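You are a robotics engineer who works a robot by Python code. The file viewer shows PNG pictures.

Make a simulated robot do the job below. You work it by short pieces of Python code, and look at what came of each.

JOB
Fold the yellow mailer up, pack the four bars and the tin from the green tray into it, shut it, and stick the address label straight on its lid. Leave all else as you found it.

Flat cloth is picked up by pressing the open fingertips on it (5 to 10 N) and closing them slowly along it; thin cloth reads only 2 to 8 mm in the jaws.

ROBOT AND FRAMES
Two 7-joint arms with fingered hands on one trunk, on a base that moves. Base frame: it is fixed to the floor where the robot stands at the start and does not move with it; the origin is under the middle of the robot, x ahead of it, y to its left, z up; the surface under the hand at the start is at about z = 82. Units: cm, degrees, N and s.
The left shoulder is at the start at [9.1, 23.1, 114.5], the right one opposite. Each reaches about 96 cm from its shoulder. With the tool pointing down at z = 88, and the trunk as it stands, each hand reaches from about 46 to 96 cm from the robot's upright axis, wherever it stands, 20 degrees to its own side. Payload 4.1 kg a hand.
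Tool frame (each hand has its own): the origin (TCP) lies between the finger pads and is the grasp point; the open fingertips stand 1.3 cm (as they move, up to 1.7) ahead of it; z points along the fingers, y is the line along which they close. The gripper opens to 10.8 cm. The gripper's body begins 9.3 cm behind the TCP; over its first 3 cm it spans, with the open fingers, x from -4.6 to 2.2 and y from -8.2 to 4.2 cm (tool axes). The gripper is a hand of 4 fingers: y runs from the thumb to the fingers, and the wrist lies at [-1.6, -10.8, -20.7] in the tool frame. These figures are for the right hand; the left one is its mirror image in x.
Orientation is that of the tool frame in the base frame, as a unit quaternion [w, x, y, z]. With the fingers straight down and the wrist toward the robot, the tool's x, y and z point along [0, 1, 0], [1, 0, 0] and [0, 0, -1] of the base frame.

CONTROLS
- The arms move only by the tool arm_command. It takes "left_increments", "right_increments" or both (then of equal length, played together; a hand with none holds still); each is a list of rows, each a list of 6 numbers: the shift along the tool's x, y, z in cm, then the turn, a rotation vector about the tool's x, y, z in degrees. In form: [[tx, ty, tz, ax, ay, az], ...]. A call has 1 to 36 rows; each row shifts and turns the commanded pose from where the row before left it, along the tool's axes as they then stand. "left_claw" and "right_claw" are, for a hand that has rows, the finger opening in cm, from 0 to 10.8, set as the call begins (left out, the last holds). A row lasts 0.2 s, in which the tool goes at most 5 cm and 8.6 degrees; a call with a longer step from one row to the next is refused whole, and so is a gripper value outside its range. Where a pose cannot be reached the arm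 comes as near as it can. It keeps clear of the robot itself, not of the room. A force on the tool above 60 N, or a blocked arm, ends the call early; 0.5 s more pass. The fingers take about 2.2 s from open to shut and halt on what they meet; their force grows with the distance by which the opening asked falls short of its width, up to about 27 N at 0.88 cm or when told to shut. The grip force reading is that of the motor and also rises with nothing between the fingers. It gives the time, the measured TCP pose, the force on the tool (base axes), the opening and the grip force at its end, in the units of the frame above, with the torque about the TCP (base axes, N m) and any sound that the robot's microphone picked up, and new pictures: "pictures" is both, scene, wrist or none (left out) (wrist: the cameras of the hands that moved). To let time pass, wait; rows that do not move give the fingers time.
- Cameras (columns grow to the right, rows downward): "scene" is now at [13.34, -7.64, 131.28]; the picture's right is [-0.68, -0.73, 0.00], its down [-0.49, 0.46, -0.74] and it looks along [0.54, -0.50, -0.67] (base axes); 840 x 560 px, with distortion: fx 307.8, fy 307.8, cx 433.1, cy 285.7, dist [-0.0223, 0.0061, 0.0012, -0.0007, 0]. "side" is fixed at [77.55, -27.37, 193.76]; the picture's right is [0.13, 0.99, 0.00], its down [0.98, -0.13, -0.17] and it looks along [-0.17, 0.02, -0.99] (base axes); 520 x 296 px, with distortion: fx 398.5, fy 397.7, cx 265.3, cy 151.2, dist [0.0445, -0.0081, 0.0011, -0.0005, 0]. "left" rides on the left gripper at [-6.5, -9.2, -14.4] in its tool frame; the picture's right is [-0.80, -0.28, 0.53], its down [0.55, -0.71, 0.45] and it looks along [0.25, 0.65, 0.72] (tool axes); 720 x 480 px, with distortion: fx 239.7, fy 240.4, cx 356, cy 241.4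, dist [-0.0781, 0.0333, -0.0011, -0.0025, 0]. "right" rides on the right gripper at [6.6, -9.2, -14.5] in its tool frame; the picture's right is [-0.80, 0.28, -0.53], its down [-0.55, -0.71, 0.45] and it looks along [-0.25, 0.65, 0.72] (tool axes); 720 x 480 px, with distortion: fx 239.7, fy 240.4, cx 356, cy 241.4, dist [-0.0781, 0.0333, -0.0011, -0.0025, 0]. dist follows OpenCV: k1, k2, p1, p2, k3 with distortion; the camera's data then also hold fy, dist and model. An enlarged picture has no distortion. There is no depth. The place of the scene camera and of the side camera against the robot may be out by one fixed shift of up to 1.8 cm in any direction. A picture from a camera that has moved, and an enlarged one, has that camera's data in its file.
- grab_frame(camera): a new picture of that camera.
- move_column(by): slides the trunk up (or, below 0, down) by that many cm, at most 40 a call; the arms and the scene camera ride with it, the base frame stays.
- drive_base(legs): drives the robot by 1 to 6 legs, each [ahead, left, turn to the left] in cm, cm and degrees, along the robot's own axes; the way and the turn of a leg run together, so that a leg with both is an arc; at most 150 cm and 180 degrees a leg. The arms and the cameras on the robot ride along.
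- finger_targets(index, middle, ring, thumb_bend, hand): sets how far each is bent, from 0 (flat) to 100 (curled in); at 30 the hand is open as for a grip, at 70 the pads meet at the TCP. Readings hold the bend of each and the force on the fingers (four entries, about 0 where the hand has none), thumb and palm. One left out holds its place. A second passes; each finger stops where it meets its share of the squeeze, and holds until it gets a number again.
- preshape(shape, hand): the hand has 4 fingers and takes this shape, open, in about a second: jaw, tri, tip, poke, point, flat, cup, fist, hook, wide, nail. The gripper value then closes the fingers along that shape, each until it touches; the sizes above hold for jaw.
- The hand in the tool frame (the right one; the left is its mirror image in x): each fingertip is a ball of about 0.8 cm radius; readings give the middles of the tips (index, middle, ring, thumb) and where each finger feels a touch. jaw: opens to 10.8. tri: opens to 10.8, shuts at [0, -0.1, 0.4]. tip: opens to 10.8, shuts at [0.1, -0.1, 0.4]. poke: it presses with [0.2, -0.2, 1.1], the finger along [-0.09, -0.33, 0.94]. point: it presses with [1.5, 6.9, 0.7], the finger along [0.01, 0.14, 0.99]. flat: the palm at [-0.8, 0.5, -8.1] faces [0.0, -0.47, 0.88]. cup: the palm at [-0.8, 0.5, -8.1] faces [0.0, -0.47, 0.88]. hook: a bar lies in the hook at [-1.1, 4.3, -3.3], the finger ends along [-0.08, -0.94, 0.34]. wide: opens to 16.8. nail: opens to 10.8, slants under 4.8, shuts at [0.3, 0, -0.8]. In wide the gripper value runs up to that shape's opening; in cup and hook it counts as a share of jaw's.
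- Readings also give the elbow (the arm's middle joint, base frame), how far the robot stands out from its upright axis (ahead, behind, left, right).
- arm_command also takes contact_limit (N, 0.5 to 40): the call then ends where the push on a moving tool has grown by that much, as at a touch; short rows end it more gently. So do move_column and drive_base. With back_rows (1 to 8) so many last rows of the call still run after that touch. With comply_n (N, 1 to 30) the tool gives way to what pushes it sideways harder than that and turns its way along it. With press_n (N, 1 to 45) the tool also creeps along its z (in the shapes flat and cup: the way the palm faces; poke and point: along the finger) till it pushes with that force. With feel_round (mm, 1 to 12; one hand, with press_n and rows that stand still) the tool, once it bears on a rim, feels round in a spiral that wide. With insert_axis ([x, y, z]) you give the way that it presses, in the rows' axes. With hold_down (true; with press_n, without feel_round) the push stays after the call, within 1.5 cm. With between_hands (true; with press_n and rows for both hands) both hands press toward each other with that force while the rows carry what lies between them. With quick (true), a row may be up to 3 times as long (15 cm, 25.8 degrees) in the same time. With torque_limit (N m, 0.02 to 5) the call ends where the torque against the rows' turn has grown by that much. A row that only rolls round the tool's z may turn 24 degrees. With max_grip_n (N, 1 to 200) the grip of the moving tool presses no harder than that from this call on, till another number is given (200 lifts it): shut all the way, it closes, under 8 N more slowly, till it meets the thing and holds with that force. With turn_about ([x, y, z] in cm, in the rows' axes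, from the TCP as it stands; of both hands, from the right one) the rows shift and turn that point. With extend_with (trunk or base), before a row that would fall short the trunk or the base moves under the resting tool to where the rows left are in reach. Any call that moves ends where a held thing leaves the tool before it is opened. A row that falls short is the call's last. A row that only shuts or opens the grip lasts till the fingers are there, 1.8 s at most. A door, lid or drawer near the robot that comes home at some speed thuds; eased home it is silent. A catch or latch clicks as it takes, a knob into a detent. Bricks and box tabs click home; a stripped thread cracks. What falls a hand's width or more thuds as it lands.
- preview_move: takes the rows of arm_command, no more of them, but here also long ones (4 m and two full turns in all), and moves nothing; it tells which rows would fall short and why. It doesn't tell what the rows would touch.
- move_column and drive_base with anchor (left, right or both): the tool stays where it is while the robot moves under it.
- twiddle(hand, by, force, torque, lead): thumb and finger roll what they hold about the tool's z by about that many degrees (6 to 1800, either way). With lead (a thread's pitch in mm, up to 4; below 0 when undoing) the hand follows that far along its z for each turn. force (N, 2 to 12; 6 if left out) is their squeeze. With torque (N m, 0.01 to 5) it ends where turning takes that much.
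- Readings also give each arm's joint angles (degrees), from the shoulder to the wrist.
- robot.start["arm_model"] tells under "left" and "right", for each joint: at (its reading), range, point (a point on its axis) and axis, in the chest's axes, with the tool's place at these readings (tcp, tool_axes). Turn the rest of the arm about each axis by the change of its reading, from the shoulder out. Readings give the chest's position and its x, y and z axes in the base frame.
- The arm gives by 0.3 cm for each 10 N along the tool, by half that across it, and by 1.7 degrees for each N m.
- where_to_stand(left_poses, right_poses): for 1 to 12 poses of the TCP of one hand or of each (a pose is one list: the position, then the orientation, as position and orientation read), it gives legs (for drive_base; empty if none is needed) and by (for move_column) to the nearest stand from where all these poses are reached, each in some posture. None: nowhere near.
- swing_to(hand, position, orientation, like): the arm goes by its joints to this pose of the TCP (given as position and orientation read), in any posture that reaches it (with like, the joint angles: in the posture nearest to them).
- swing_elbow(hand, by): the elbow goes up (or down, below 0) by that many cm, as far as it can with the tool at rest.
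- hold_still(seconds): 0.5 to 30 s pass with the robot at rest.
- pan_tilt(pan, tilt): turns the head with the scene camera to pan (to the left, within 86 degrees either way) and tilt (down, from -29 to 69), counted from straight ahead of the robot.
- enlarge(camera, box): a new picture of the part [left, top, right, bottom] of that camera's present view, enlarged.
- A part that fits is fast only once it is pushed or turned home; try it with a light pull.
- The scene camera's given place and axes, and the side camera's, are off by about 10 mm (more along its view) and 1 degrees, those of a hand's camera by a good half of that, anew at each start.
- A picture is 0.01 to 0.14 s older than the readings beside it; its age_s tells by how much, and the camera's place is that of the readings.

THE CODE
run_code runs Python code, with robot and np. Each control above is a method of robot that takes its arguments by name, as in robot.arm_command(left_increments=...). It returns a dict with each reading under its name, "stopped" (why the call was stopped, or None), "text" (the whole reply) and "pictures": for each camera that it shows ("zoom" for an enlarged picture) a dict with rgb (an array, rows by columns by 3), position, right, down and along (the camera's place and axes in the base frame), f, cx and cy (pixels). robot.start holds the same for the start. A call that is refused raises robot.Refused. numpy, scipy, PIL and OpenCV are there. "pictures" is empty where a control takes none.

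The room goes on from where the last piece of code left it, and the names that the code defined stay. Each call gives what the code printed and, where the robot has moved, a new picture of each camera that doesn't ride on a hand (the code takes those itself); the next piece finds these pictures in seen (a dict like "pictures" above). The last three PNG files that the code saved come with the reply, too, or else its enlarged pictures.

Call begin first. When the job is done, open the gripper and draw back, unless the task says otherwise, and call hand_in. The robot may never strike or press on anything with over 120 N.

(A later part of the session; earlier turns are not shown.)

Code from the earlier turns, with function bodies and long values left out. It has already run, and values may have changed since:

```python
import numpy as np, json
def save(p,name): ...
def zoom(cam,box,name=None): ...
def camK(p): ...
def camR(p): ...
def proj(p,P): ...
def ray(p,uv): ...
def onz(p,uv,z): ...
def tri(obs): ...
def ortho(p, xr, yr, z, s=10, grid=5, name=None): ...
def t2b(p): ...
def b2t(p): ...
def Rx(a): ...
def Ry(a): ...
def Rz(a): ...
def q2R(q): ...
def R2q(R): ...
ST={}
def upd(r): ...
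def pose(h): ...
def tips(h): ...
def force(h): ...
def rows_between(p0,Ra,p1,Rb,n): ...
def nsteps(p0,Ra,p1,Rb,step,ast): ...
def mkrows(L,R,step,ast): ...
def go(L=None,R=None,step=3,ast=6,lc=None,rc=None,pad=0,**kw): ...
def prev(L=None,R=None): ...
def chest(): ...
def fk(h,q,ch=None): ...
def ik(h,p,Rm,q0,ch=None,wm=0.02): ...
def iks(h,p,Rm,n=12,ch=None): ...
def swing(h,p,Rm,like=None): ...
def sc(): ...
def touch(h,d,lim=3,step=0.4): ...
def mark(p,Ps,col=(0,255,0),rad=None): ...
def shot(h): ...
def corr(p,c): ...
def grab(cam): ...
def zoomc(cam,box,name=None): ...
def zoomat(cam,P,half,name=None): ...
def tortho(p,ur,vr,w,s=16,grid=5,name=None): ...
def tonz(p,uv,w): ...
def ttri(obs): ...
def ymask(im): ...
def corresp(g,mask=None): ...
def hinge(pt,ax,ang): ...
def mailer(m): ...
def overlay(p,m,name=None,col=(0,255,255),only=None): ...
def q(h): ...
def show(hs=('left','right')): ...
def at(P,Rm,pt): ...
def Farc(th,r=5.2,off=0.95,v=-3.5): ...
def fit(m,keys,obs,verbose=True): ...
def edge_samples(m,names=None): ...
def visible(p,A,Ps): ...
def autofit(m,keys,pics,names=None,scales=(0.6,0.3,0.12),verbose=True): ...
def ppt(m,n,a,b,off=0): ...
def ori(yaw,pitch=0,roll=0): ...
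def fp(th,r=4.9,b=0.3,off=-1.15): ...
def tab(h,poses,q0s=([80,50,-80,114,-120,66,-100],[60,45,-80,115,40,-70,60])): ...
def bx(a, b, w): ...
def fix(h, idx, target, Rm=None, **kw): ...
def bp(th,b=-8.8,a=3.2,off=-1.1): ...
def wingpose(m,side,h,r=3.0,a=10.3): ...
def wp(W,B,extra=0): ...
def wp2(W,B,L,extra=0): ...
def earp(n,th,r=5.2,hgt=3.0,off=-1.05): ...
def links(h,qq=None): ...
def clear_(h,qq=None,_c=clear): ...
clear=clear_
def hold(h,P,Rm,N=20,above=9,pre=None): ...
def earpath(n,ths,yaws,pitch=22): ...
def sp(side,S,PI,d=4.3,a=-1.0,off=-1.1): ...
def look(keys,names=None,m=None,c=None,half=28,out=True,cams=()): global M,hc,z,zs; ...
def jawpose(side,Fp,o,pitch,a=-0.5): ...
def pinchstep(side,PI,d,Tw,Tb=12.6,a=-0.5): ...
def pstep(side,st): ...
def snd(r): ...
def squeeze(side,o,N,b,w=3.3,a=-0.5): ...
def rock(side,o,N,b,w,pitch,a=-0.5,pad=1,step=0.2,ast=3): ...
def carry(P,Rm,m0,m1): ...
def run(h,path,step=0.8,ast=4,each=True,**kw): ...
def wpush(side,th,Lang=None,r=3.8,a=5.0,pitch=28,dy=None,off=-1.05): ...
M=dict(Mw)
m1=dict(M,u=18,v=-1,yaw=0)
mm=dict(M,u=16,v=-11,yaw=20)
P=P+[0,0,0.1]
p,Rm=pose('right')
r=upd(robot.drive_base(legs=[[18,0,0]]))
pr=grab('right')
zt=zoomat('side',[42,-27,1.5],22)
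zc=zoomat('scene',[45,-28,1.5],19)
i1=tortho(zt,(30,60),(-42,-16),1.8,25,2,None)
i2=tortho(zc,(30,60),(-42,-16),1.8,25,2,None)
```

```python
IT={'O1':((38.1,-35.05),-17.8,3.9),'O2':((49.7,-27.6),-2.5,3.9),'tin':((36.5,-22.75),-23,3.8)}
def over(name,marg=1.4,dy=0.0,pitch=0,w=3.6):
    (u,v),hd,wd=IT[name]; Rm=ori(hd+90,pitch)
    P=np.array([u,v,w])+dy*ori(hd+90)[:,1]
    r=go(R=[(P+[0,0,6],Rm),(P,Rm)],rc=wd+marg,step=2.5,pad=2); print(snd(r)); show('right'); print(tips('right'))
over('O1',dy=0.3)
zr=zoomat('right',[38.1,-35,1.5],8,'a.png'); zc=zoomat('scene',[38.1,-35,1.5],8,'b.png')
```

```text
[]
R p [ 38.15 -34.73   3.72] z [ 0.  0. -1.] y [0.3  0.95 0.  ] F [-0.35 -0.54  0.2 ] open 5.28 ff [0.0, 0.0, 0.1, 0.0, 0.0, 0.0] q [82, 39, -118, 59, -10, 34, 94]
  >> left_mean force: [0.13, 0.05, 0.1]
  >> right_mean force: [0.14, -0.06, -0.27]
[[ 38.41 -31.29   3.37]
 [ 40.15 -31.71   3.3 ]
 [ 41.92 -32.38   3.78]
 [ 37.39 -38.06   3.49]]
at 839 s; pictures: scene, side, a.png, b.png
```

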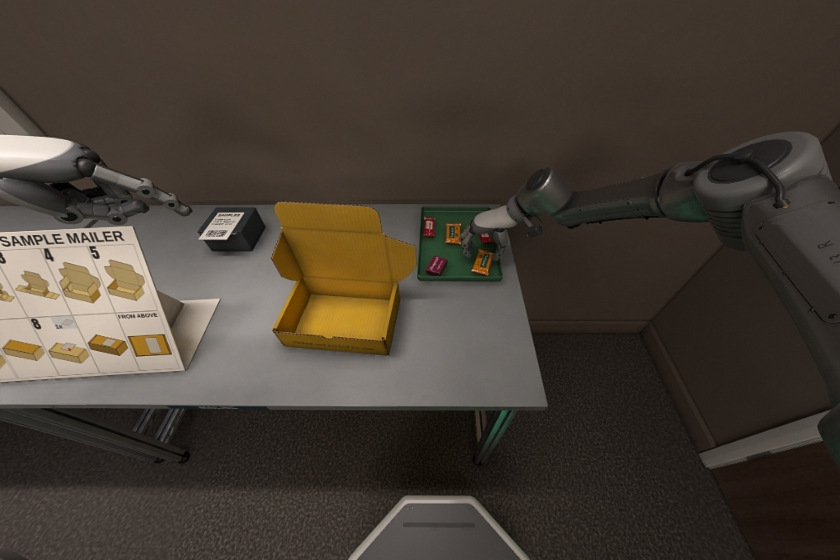

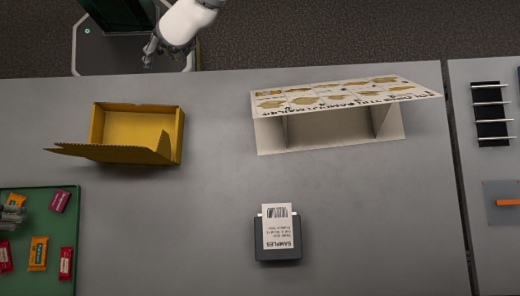

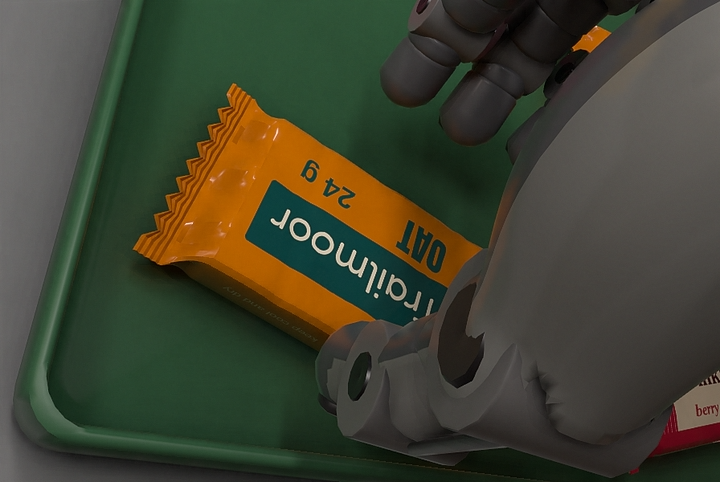

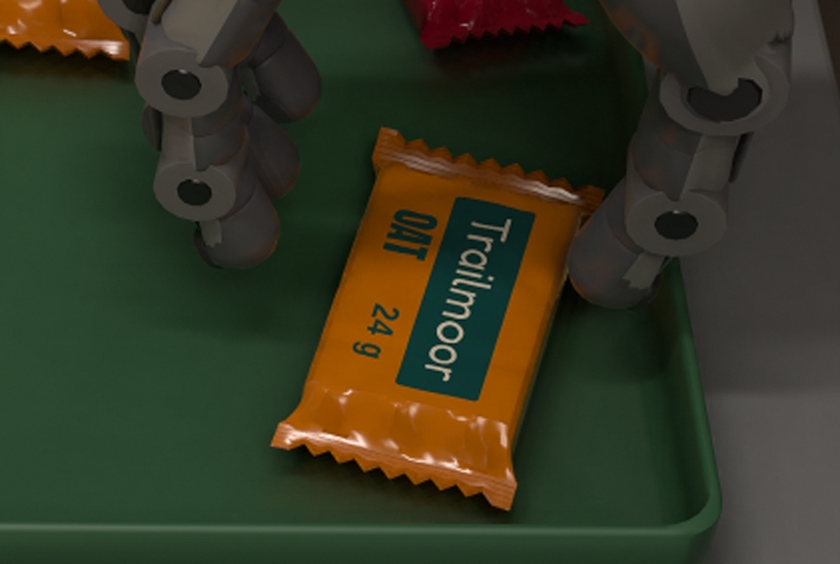

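```python
def grasp(N=7):
    p,_=pose('right')
    r=touch('right',[0,0,1.25-p[2]],2.0,step=0.3); print('down',pose('right')[0],force('right'),r['stopped'],ST['right_finger forces'])
    go(R=(None,None),rc=0,pad=5,max_grip_n=N); show('right'); g=pose('right')[0][2]
    p,Rm=pose('right'); go(R=(p+[0,0,1.5],None),step=0.5); r=go(R=(p+[0,0,8],None),step=2); show('right'); print(snd(r))
    return g
g=grasp()
zr=zoomat('right',pose('right')[0],8,'a.png')
```

```text
down [ 38.19 -34.72   1.59] [-0.27 -0.33  1.  ] stopped in row 9 (right hand): the force on the tool changed by as much as was asked; the commanded pose now lies on the row's line, as far along as the tool got [0.0, 0.2, 0.0, 0.0, 0.1, 0.1]
R p [ 38.16 -34.7    1.77] z [ 0.  0. -1.] y [0.3  0.95 0.  ] F [-0.34  0.37  0.7 ] open 3.59 ff [3.5, 1.9, 1.2, 0.0, 7.4, 0.0] q [80, 37, -118, 57, -10, 33, 92]
  >> left_mean force: [-0.01, 0.14, -0.1]
  >> right_mean force: [-0.01, -0.07, 0.63]
  >> right_touch: [[0.86, 1.88, 0.42], [-1.04, 1.75, 0.35], [-2.78, 1.8, 0.12], [-0.11, -2.23, 0.47]]
R p [ 38.28 -34.72   9.93] z [ 0.  0. -1.] y [0.3  0.95 0.  ] F [-0.76 -0.48 -0.3 ] open 3.66 ff [3.6, 2.0, 0.9, 0.0, 6.3, 0.0] q [88, 42, -120, 64, -12, 35, 98]
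  >> right_touch: [[0.81, 1.9, 0.35], [-1.0, 1.82, 0.39], [-2.77, 1.82, 0.13], [-0.24, -2.11, 0.34]]
[]
at 846 s; pictures: scene, side, a.png
```

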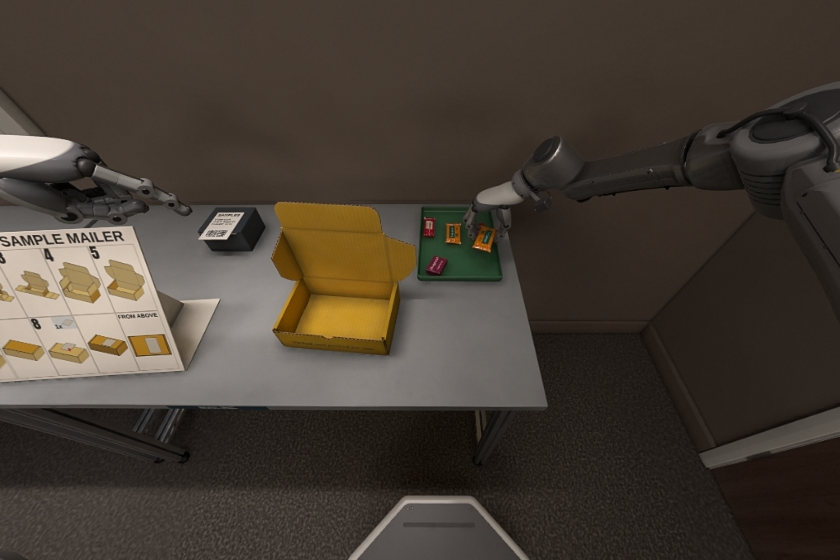

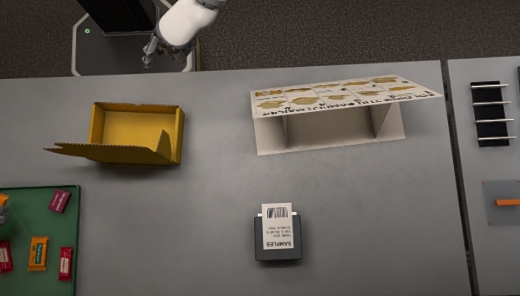

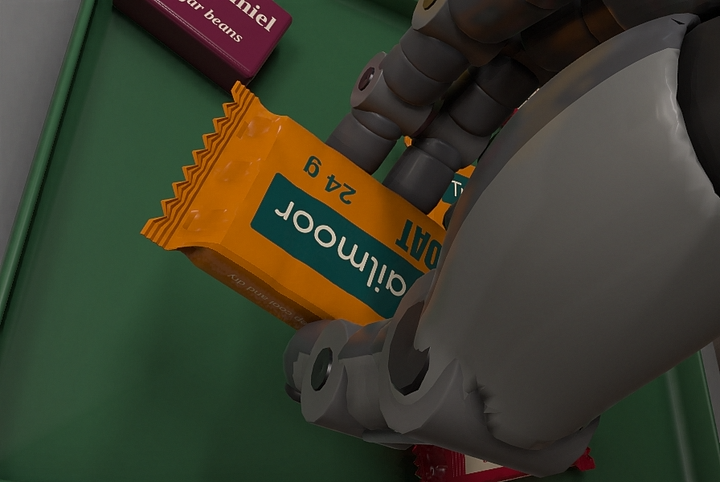

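```python
def tobox(a,b,w,ry=88,bin=None):
    p,Rm=pose('right'); Rb=ori(M['yaw']+ry); bin=b if bin is None else bin
    path=[(np.array([min(p[0],34),-28,11.]),ori(85)),(np.array([17,-27,11.]),Rb),(bx(-2.5,-10,11),Rb),(bx(a-0.3,bin,10.5),Rb)]
    print(prev(R=path+[(bx(a,b,w),Rb)]).split('\n')[0])
    r=go(R=path,step=3,ast=5); print(snd(r))
    run('right',[(bx(a,bin,w+0.6),Rb),(bx(a,b,w+0.6),Rb)],step=1.2)
    show('right')
tobox(-1.6,5.5,1.7,bin=4.0)
look(['u','v','yaw'],half=20,cams=('right',))
```

```text
every row is in reach
[]
  [18.15  2.3   2.19] F [-0.7  -0.07 -0.2 ] [3.4, 1.9, 1.0, 0.0, 6.2, 0.0] clear (13.8, 30.5)
  [18.23  4.04  2.5 ] F [ 0.22 -0.18  0.  ] [3.4, 1.9, 0.8, 0.0, 6.2, 0.0] clear (13.9, 29.0)
R p [18.23  4.04  2.5 ] z [ 0.  0. -1.] y [0.12 0.99 0.  ] F [ 0.22 -0.18  0.  ] open 3.57 ff [3.4, 1.9, 0.8, 0.0, 6.2, 0.0] q [98, 1, -127, 68, -2, 9, 114]
  >> right_touch: [[0.92, 1.87, 0.45], [-1.03, 1.79, 0.46], [-2.82, 1.78, 0.13], [-0.21, -2.08, 0.31]]
{'u': 19.36, 'v': -0.72, 'yaw': -5.55}
at 854 s; pictures: scene, side, a.png, b.png
```

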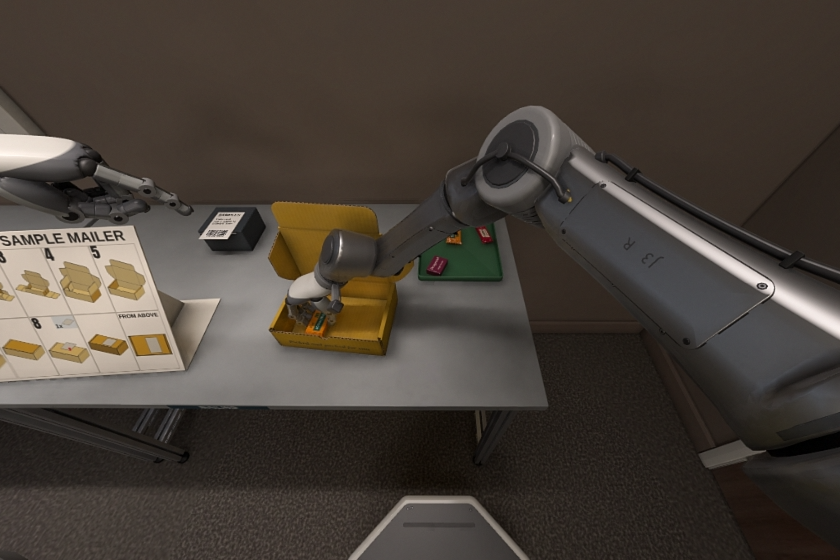

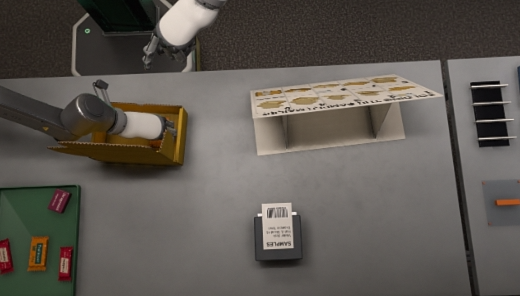

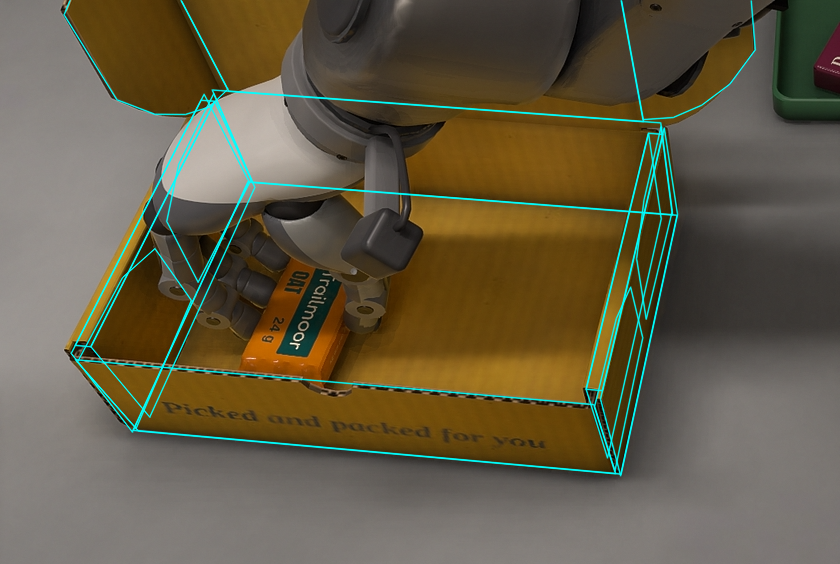

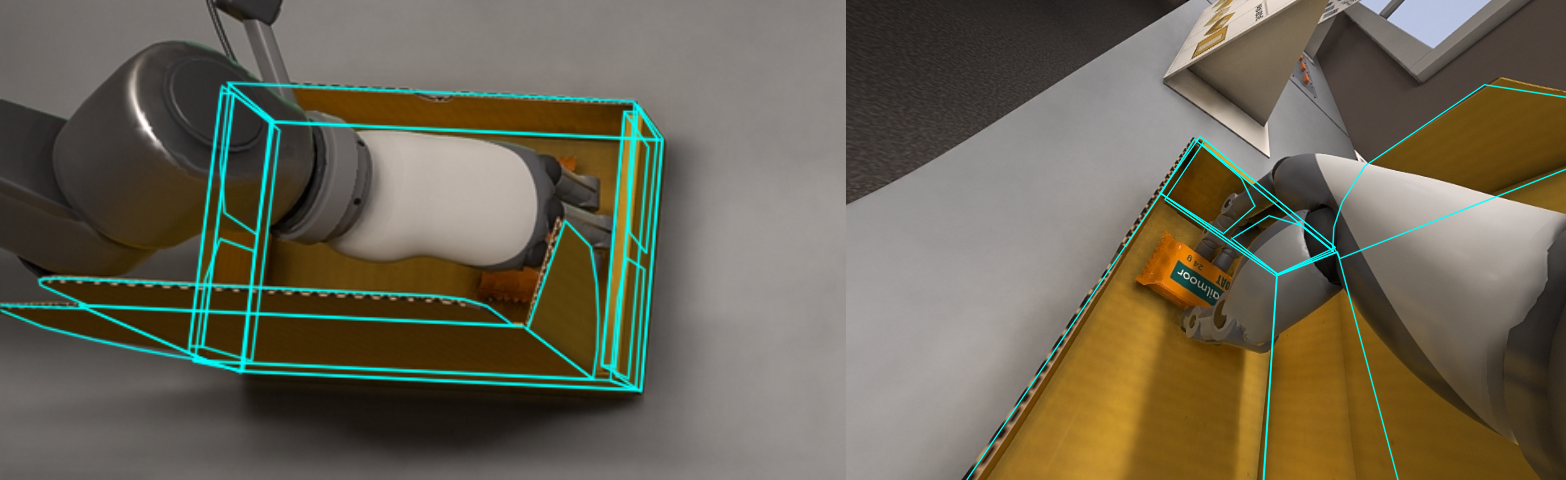

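```python
def putdown(o,wmin=1.3):
    p,Rm=pose('right')
    r=touch('right',[0,0,wmin-p[2]],1.5,step=0.25); print('down',pose('right')[0],force('right'),bool(r['stopped']))
    go(R=(None,None),rc=o,pad=3); show('right')
def leave(db=0):
    p,Rm=pose('right'); d=Rz(M['yaw'])@np.array([0,db,0])
    go(R=[(p+[0,0,2.2],None),(p+d+[0,0,4],None)],step=0.8)
    r=go(R=[(p+d+[-0.5,0,9.5],None),(bx(-3,-10,11.5),None),(np.array([17,-28,11.5]),None)],step=3); print(snd(r))
p,Rm=pose('right'); go(R=(p+[0,-0.5,0],None),step=0.4)
putdown(4.5); leave(-1)
look(['u','v','yaw'],half=20)
go(R=(np.array([34,-28,11.]),ori(87)),step=3)
over('O2',marg=1.8)
zr=zoomat('right',[49.7,-27.6,1.5],8,'c.png')
```

```text
down [18.14  3.5   1.48] [-0.73  0.23  0.9 ] True
R p [18.16  3.51  1.47] z [ 0.  0. -1.] y [0.12 0.99 0.  ] F [-0.17 -0.32  0.6 ] open 4.51 ff [0.4, 0.2, 0.1, 0.0, 0.0, 0.0] q [97, 1, -127, 68, -2, 9, 113]
  >> left_mean force: [0.07, 0.11, -0.09]
  >> right_mean force: [-0.2, 0.16, 0.68]
[]
{'u': 19.32, 'v': -0.75, 'yaw': -5.46}
['right hand out of reach, approached as far as the arm can: row 5 (row 5: the arm is stretched; short by 2.0 cm and 0.0 degrees)']
R p [ 43.66 -27.8   10.2 ] z [-0. -0. -1.] y [ 0.04  1.   -0.  ] F [-0.12 -0.82  0.3 ] open 5.64 ff [0.1, 0.0, 0.0, 0.0, 0.0, 0.0] q [83, 14, -142, 13, 17, 70, 84]
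  >> right hand out of reach, approached as far as the arm can: row 5 (row 5: the arm is stretched; short by 2.0 cm and 0.0 degrees)
[[ 42.88 -24.16   9.76]
 [ 44.86 -24.23   9.72]
 [ 46.59 -24.35  10.24]
 [ 43.94 -31.33   9.98]]
at 866 s; pictures: scene, side, a.png, b.png, c.png
```

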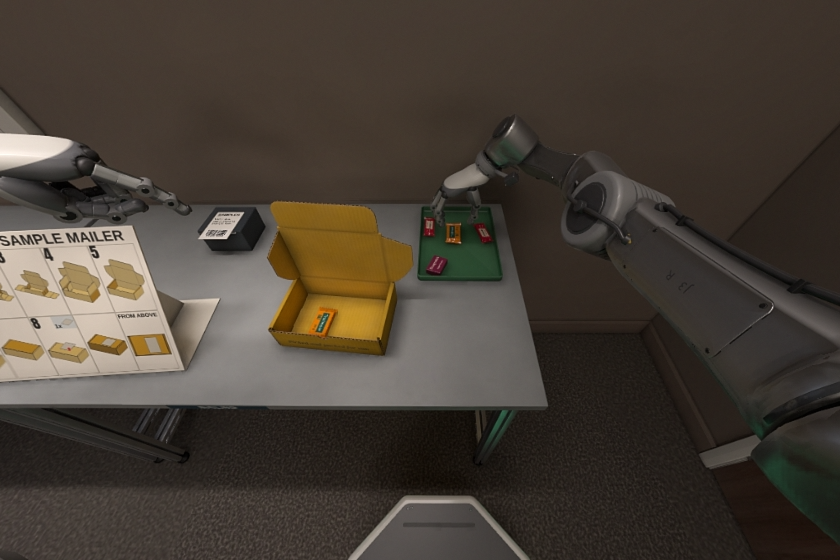

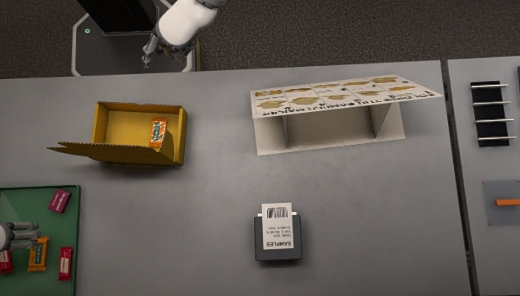

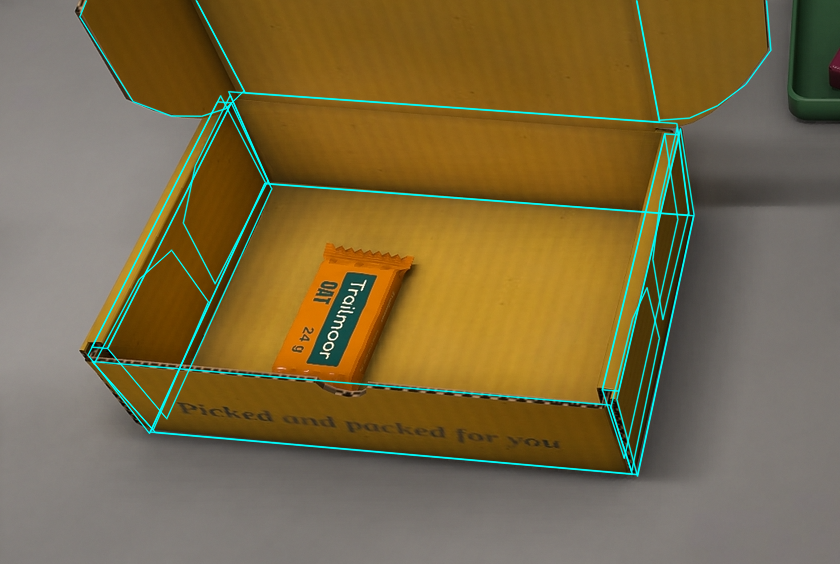

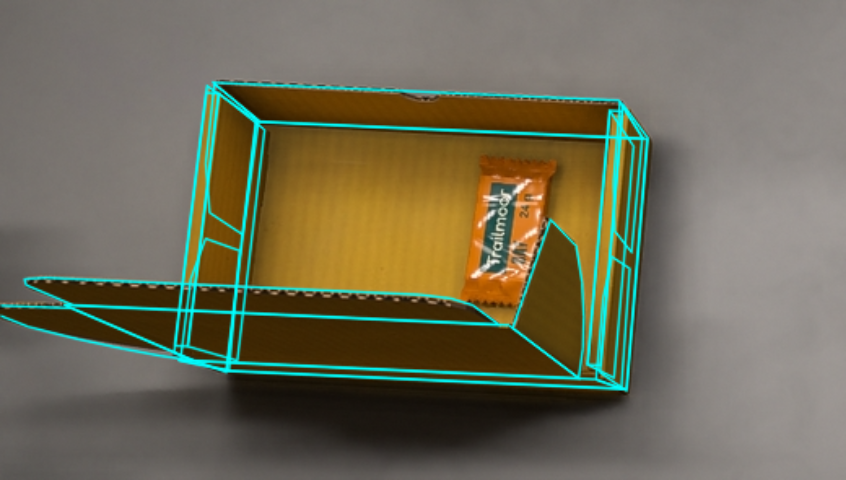

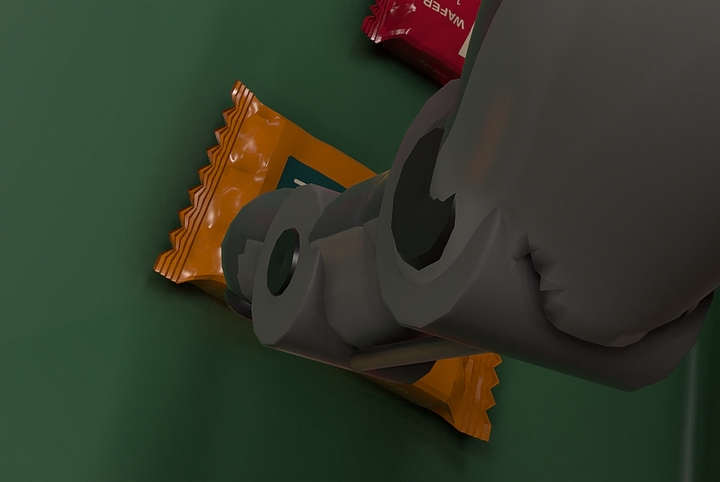

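```python
p=grab('scene')
for uv,w in (((478,464),-82),((505,412),-82),((186,460),-82),((400,497),-55),((470,497),-55),((528,558),-55),((400,497),-62),((470,497),-62),((528,558),-62)):
    print(uv,w,tonz(p,uv,w))
z1=robot.enlarge(camera='scene',box=[330,380,600,560]); save(z1['pictures']['zoom']['rgb'],'a.png')
print([l for l in ST['text'].split('\n') if 'stands' in l or 'robot x' in l], chest()[0])
def quat(Rm):
    from scipy.spatial.transform import Rotation as Ro
    return Ro.from_matrix(Rm).as_quat()[[3,0,1,2]]
ch=chest()
for du,dv in ((8,0),(10,6),(12,10)):
    c=(ch[0]+np.array([du,dv,0]),ch[1])
    for P,yw in (([52.6,-21,2],89),([50,-35,2],103),([49.7,-27.6,10],88),([18,0,2],83),([17,-27,11],83)):
        qq,e=ik('right',np.array(P,float),ori(yw),np.array([90,30,-125,70,0,25,100.]),c); print(du,dv,P,qq.round(0),round(e,2))
```

```text
(478, 464) -82 [[  4.3  -39.78 -82.  ]]
(505, 412) -82 [[ 24.95 -53.77 -82.  ]]
(186, 460) -82 [[  5.23  81.04 -82.  ]]
(400, 497) -55 [[ -9.42 -11.29 -55.  ]]
(470, 497) -55 [[ -9.41 -33.15 -55.  ]]
(528, 558) -55 [[-23.89 -48.54 -55.  ]]
(400, 497) -62 [[ -8.79 -10.63 -62.  ]]
(470, 497) -62 [[ -8.78 -33.81 -62.  ]]
(528, 558) -62 [[-24.12 -50.14 -62.  ]]
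['robot x, y, heading: [-7.43, -74.84, -5.5]', 'stands out: [84.4, 28.9, 67.1, 30.4]'] [-34.86 -23.51  41.82]
8 0 [52.6, -21, 2] [  79.    8. -147.   16.   26.   54.   79.] 2.65
8 0 [50, -35, 2] [  76.   18. -147.   15.   22.   72.   62.] 1.73
8 0 [49.7, -27.6, 10] [ 78.  21. -94.  23. -33.  66.  92.] 0.01
8 0 [18, 0, 2] [  92.   10. -115.   98.   34.  -20.   67.] 0.01
8 0 [17, -27, 11] [ 103.   48. -130.  117.  -52.    2.  139.] 0.02
10 6 [52.6, -21, 2] [  78.   12. -147.   15.   24.   62.   77.] 0.9
10 6 [50, -35, 2] [  75.   22. -147.   14.   21.   77.   59.] 0.66
10 6 [49.7, -27.6, 10] [ 76.  33. -91.  39. -38.  62.  94.] 0.0
10 6 [18, 0, 2] [  89.   18. -116.  108.   25.  -24.   70.] 0.01
10 6 [17, -27, 11] [ 47.  59. -57. 120. -96.  55. 158.] 0.0
12 10 [52.6, -21, 2] [  73.   19. -107.   18.  -19.   64.   81.] 0.01
12 10 [50, -35, 2] [  71.   28. -119.   16.   -8.   80.   60.] 0.03
12 10 [49.7, -27.6, 10] [ 74.  40. -88.  47. -42.  61.  95.] 0.0
12 10 [18, 0, 2] [  89.   23. -119.  114.   15.  -25.   78.] 0.0
12 10 [17, -27, 11] [ 61.  72. -79. 124. -88.  38. 154.] 0.01
at 866 s; pictures: a.png
```

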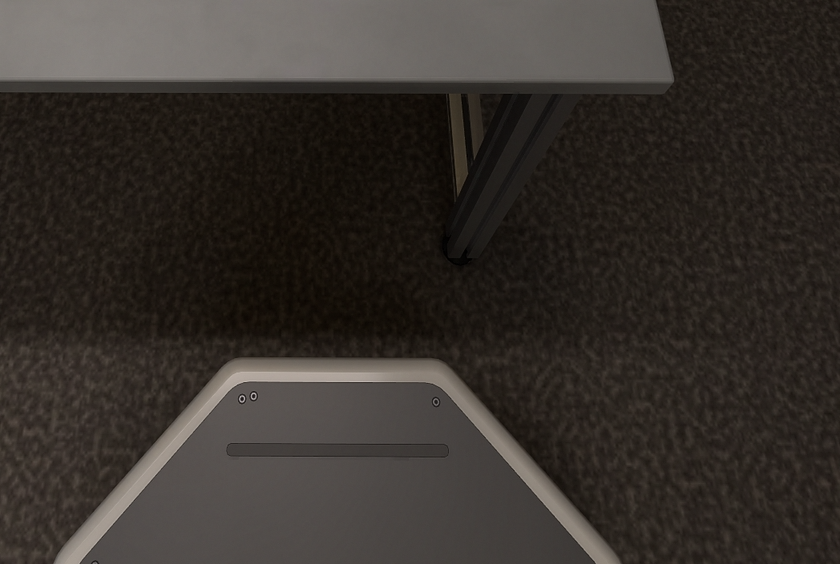

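```python
go(R=(np.array([36,-35,11.]),ori(87)),step=3)
r=upd(robot.drive_base(legs=[[0,8,0],[14,0,0]])); print(r['stopped'],chest()[0],clear('left')); show()
over('O2',marg=1.8)
zr=zoomat('right',[49.7,-27.6,1.5],8,'a.png'); zc=zoomat('scene',[49.7,-27.6,1.5],12,'b.png')
```

```text
None [-20.63 -15.5   41.83] (42.7, 18.0)
L p [24.09 24.9  35.09] z [ 0.11 -0.13 -0.99] y [ 0.63 -0.75  0.17] F [-0.1  -0.01 -0.6 ] open 0.02 ff [0.0, 0.0, 0.0, 0.0, 0.0, 0.1] q [88, 119, -96, 114, -36, 48, 120]
R p [ 49.61 -27.    11.12] z [ 0. -0. -1.] y [ 0.06  1.   -0.  ] F [ 1.09  0.11 -0.4 ] open 5.66 ff [0.0, 0.0, 0.0, 0.0, 0.0, 0.0] q [88, 44, -116, 64, -16, 45, 90]
[]
R p [ 49.77 -27.69   3.6 ] z [ 0.    0.01 -1.  ] y [0.04 1.   0.01] F [-0.51  0.05 -0.7 ] open 5.66 ff [0.0, 0.0, 0.1, 0.0, 0.1, 0.0] q [80, 39, -114, 56, -15, 45, 83]
  >> left_mean force: [0.22, -0.22, 0.26]
  >> right_mean force: [0.17, -0.03, -0.36]
[[ 49.   -24.04   3.2 ]
 [ 50.98 -24.12   3.16]
 [ 52.71 -24.25   3.68]
 [ 50.05 -31.22   3.34]]
at 872 s; pictures: scene, side, a.png, b.png
```

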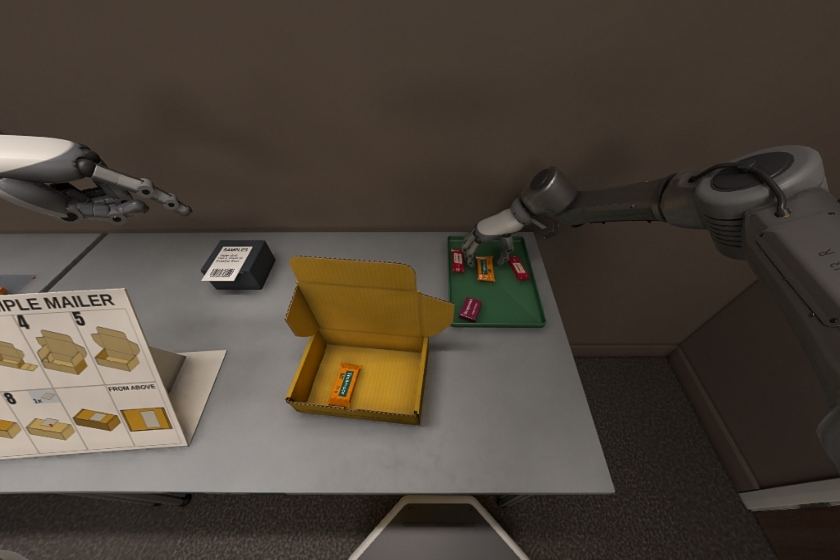

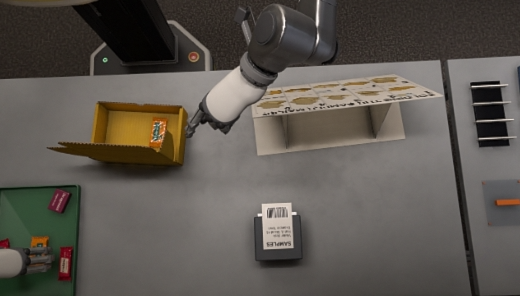

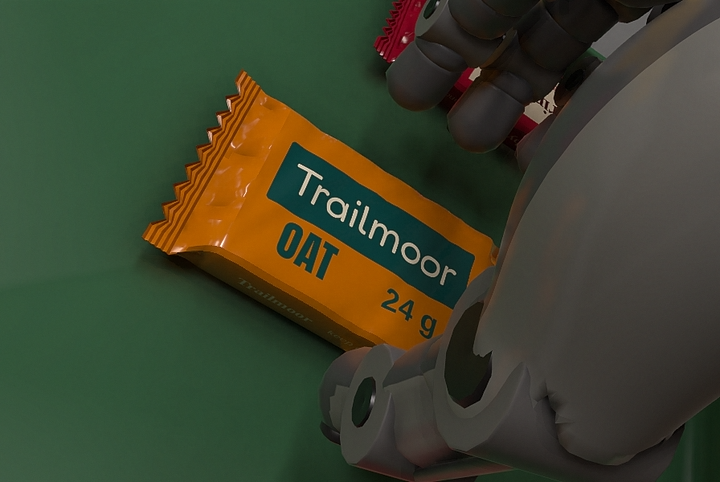

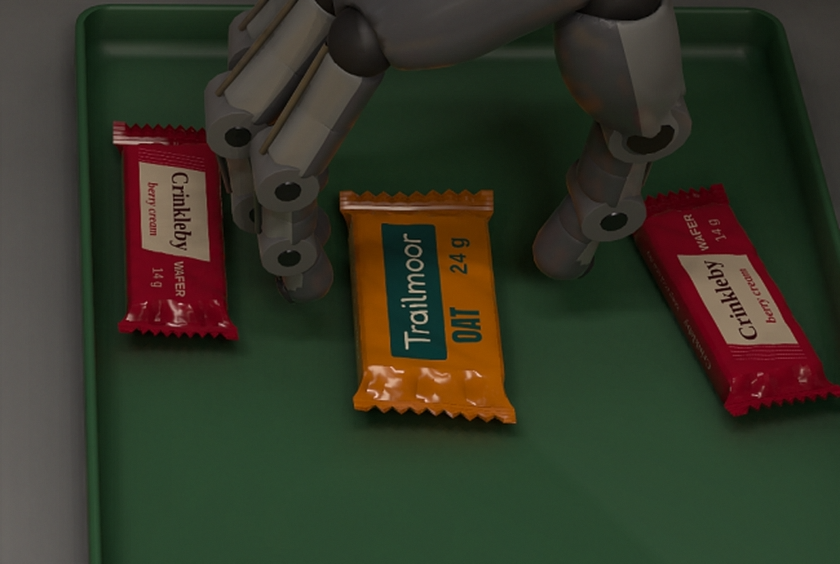

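```python
g=grasp()
assert 3.2<ST['right_opening']<4.3
r=upd(robot.drive_base(legs=[[-14,0,0]])); print(r['stopped'])
look(['u','v','yaw'],out=False)
tobox(-1.3,-2.4,1.3)
p,Rm=pose('right'); go(R=(bx(-1.3,0.5,1.85),None),step=0.4); show('right')
look(['u','v','yaw'],half=20,cams=('right',))
```

```text
down [ 49.93 -27.71   1.73] [1.05 0.51 0.7 ] stopped in row 8 (right hand): the force on the tool changed by as much as was asked; the commanded pose now lies on the row's line, as far along as the tool got [0.0, 0.0, 0.0, 0.1, 0.0, 0.0]
R p [ 49.92 -27.71   1.76] z [ 0.    0.01 -1.  ] y [0.04 1.   0.01] F [-0.14  0.39  0.9 ] open 3.4 ff [4.0, 2.0, 1.7, 0.0, 8.6, 0.0] q [78, 38, -114, 54, -15, 45, 82]
  >> left_mean force: [-0.16, -0.18, -0.2]
  >> right_mean force: [0.12, -0.2, 0.83]
  >> right_touch: [[0.89, 1.79, 0.52], [-1.02, 1.74, 0.43], [-2.68, 1.59, 0.14], [-0.22, -2.36, 0.4]]
R p [ 49.89 -27.75   9.75] z [ 0.  0. -1.] y [0.04 1.   0.  ] F [ 0.37  0.34 -0.1 ] open 3.3 ff [3.9, 2.2, 0.8, 0.0, 7.0, 0.0] q [85, 43, -114, 61, -17, 47, 88]
  >> right_touch: [[0.93, 1.73, 0.5], [-0.95, 1.82, 0.49], [-2.68, 1.6, 0.21], [-0.22, -2.16, 0.27]]
[]
None
{'u': 19.34, 'v': -0.8, 'yaw': -5.36}
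every row is in reach
[]
  [17.81 -3.14  1.99] F [-0.53  0.25 -0.1 ] [3.7, 2.5, 0.9, 0.0, 7.1, 0.0] clear (13.5, 36.3)
  [17.86 -2.97  1.8 ] F [ 0.   0.  -0.1] [3.8, 2.5, 0.9, 0.0, 7.2, 0.0] clear (13.3, 36.2)
R p [17.86 -2.97  1.8 ] z [-0. -0. -1.] y [ 0.13  0.99 -0.  ] F [ 0.   0.  -0.1] open 3.35 ff [3.8, 2.5, 0.9, 0.0, 7.2, 0.0] q [94, 21, -125, 88, -18, 3, 115]
  >> right_touch: [[0.99, 1.79, 0.39], [-0.95, 1.83, 0.47], [-2.64, 1.8, 0.26], [-0.23, -2.19, 0.29]]
R p [18.06 -0.24  2.07] z [-0. -0. -1.] y [ 0.13  0.99 -0.  ] F [-0.05  0.5   0.1 ] open 3.35 ff [3.7, 3.0, 0.9, 0.0, 7.5, 0.1] q [94, 18, -125, 85, -16, 4, 115]
  >> right_touch: [[0.89, 1.79, 0.4], [-0.94, 2.05, 0.42], [-2.73, 1.82, 0.22], [-0.21, -2.21, 0.28]]
{'u': 19.36, 'v': -0.71, 'yaw': -5.65}
at 889 s; pictures: scene, side, a.png, b.png
```

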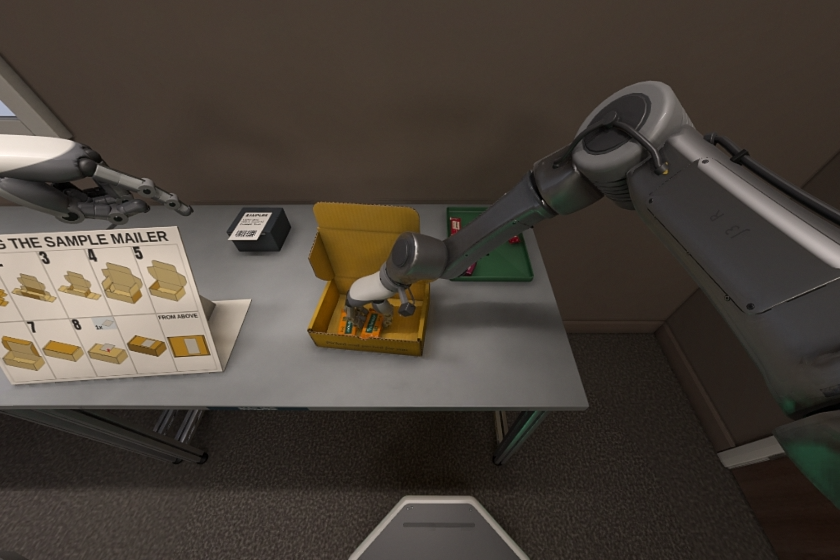

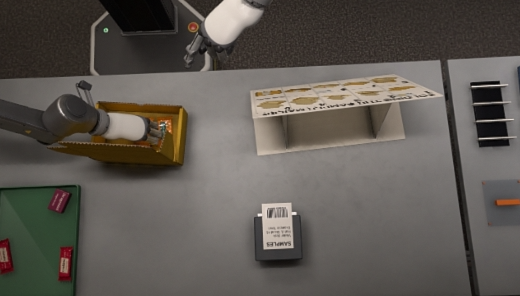

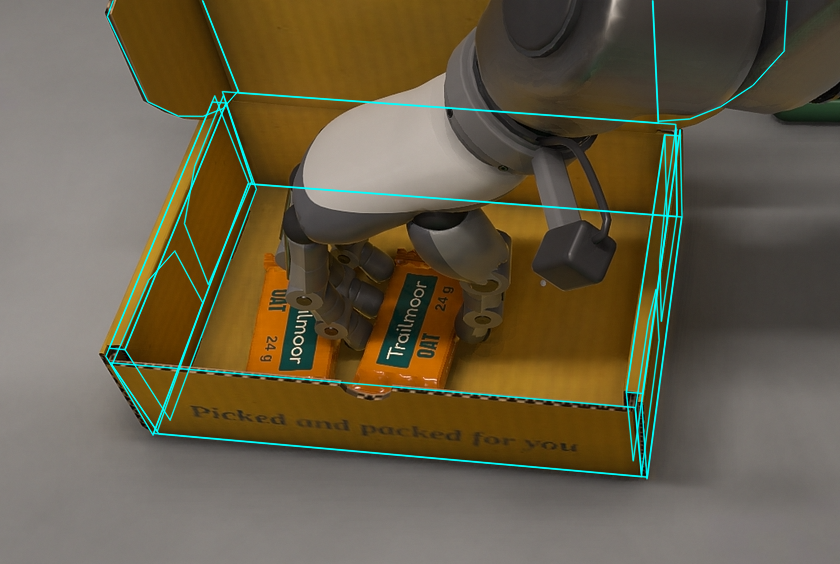

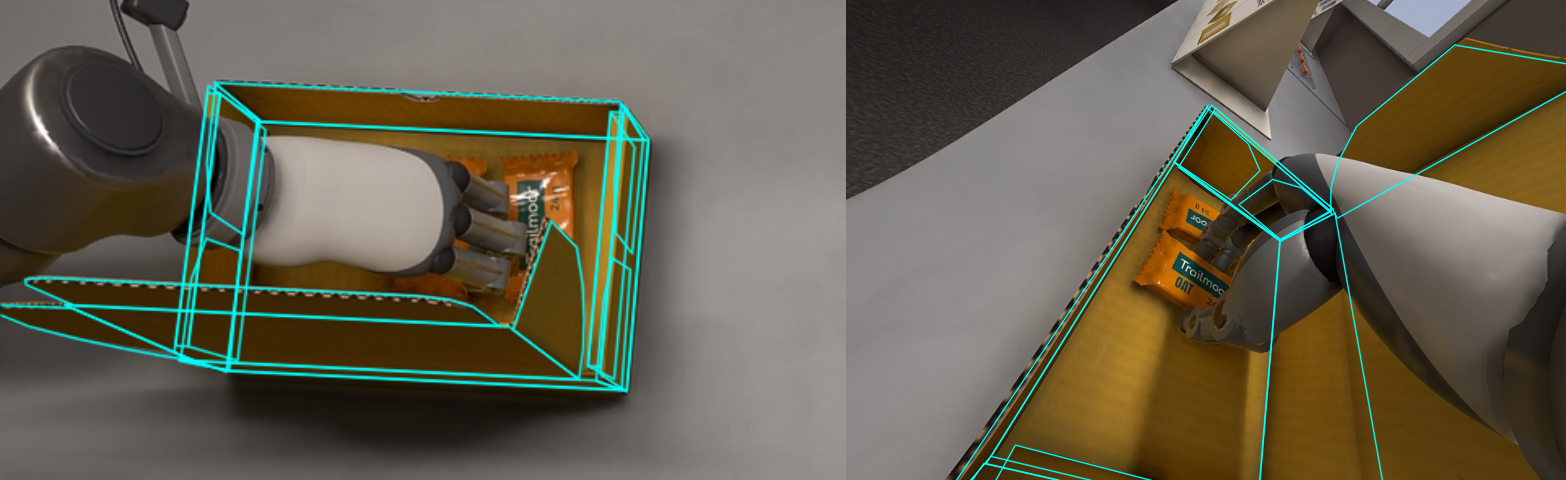

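```python
go(R=(bx(-1.3,1.2,1.75),None),step=0.3)
putdown(4.3); leave(-1)
look(['u','v','yaw'],half=20,out=False)
zb=zoomat('side',bx(0,0,1),15); tortho(zb,(8,30),(-15,13),1.5,25,2,'a.png')
go(R=(np.array([30,-29,11.]),ori(75)),step=3)
over('tin',marg=1.5,dy=-0.15)
zr=zoomat('right',[36.5,-22.75,1.5],8,'b.png'); zc=zoomat('scene',[33,-22.75,5],14,'c.png')
```

```text
down [18.34  0.72  1.95] [0.06 0.41 0.5 ] True
R p [18.33  0.7   1.91] z [-0.  0. -1.] y [0.13 0.99 0.  ] F [ 0.12 -0.19  0.6 ] open 4.25 ff [0.0, 0.1, 0.0, 0.1, 0.1, 0.1] q [94, 17, -125, 84, -16, 4, 115]
  >> left_mean force: [0.1, 0.18, -0.09]
  >> right_mean force: [-0.14, -0.24, 0.4]
[]
{'u': 19.34, 'v': -0.74, 'yaw': -5.62}
[]
R p [ 36.39 -22.91   3.53] z [-0.  0. -1.] y [0.39 0.92 0.  ] F [-0.61  0.04 -0.3 ] open 5.05 ff [0.0, 0.0, 0.0, 0.0, 0.0, 0.0] q [84, 38, -120, 67, -12, 24, 103]
  >> left_mean force: [-0.01, -0.13, -0.15]
  >> right_mean force: [0.35, -0.04, -0.33]
[[ 36.92 -19.46   3.01]
 [ 38.48 -20.18   3.11]
 [ 40.35 -20.72   3.41]
 [ 35.32 -26.2    3.21]]
at 901 s; pictures: scene, side, a.png, b.png, c.png
```

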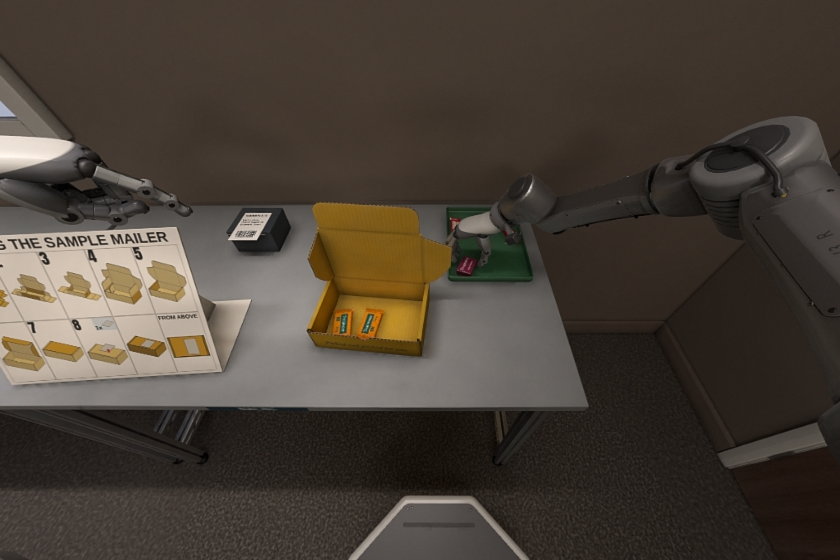

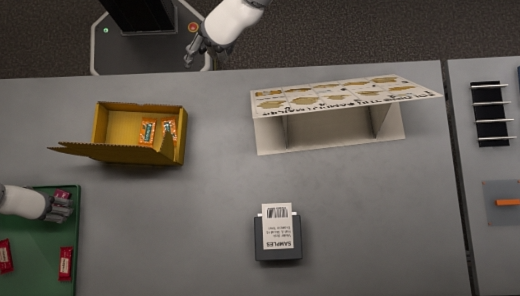

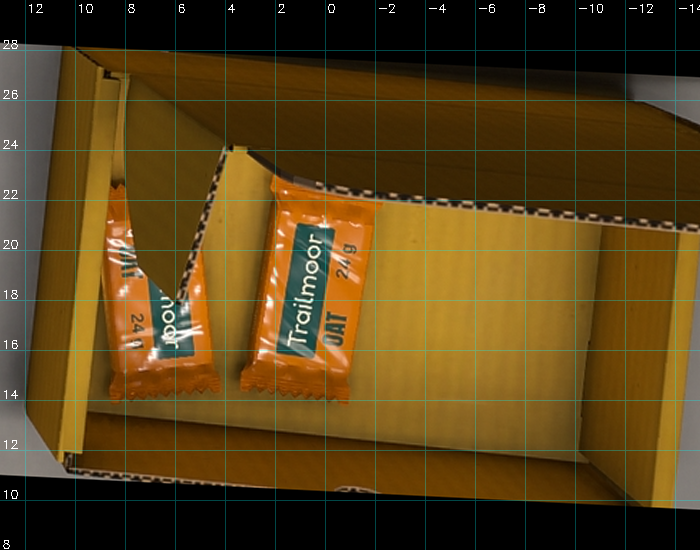

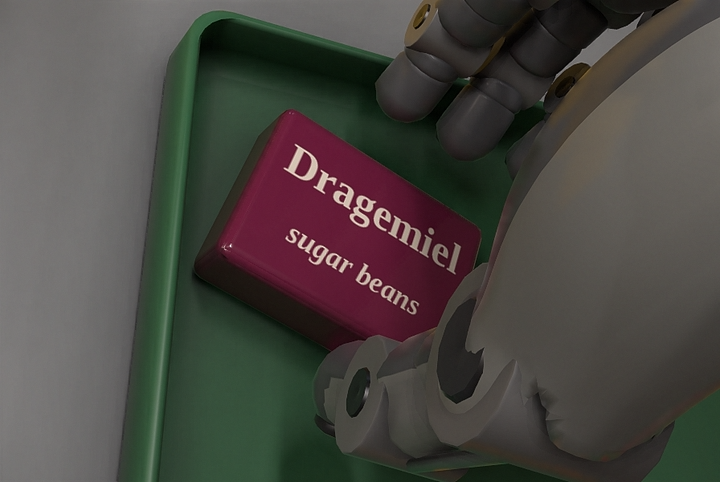

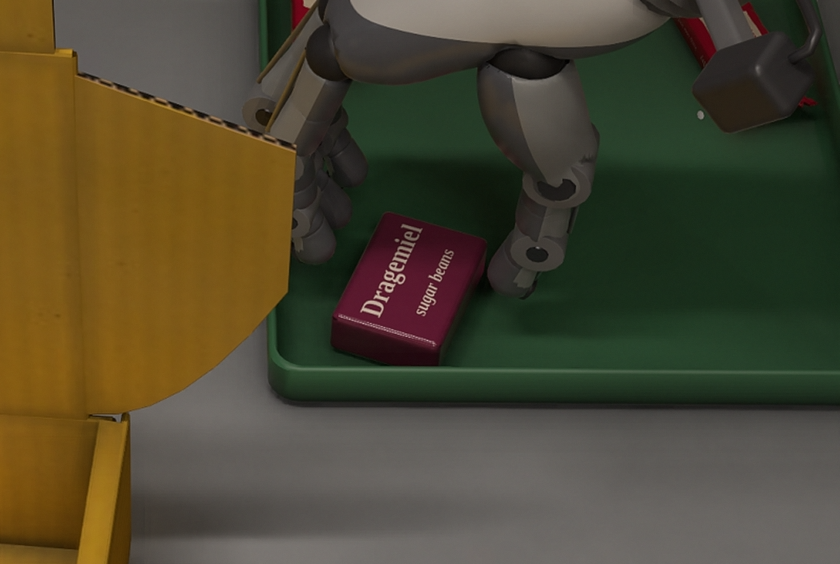

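```python
g=grasp(8)
assert 3.0<ST['right_opening']<4.3
p,Rm=pose('right'); go(R=(np.array([35,-28,11.]),ori(80)),step=3)
tobox(-1.6,-4.9,1.7)
look(['u','v','yaw'],half=20,cams=('right',))
```

```text
down [ 36.36 -22.72   1.62] [ 0.62 -0.14  0.  ] stopped in row 8 (right hand): the force on the tool changed by as much as was asked; the commanded pose now lies on the row's line, as far along as the tool got [0.1, 0.5, 0.1, 0.1, 0.0, 0.0]
R p [ 36.36 -22.73   1.61] z [-0.  0. -1.] y [0.39 0.92 0.  ] F [-0.07 -0.31  0.  ] open 3.57 ff [4.6, 2.0, 1.0, 0.1, 8.2, 0.1] q [82, 36, -120, 65, -12, 23, 101]
  >> left_mean force: [-0.13, -0.04, 0.13]
  >> right_mean force: [0.14, 0.11, 0.3]
  >> right_touch: [[0.77, 1.93, 0.41], [-0.94, 1.9, 0.46], [-2.77, 1.94, 0.01], [-0.26, -2.05, 0.39]]
R p [ 36.32 -22.73   9.78] z [ 0.  0. -1.] y [0.39 0.92 0.  ] F [-0.32  0.17 -0.3 ] open 3.53 ff [4.5, 2.1, 0.7, 0.0, 7.4, 0.0] q [92, 41, -122, 72, -12, 25, 107]
  >> right_touch: [[0.89, 1.97, 0.44], [-0.93, 1.89, 0.37], [-2.68, 1.94, -0.03], [-0.23, -2.07, 0.26]]
[]
every row is in reach
[]
  [17.27 -5.37  2.22] F [-0.32 -1.84 -0.2 ] [4.3, 2.0, 1.0, 0.1, 7.3, 0.0] clear (13.7, 38.6)
  [17.33 -5.51  2.49] F [ 0.64 -0.34  0.  ] [4.3, 2.0, 0.8, 0.0, 7.3, 0.0] clear (14.1, 38.4)
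R p [17.33 -5.51  2.49] z [-0.   -0.01 -1.  ] y [ 0.12  0.99 -0.01] F [ 0.64 -0.34  0.  ] open 3.52 ff [4.3, 2.0, 0.8, 0.0, 7.3, 0.0] q [94, 25, -126, 93, -15, 1, 110]
  >> right_touch: [[0.86, 1.85, 0.43], [-1.05, 1.91, 0.41], [-2.75, 1.9, -0.02], [-0.19, -2.08, 0.36]]
{'u': 19.33, 'v': -0.74, 'yaw': -5.52}
at 915 s; pictures: scene, side, a.png, b.png
```

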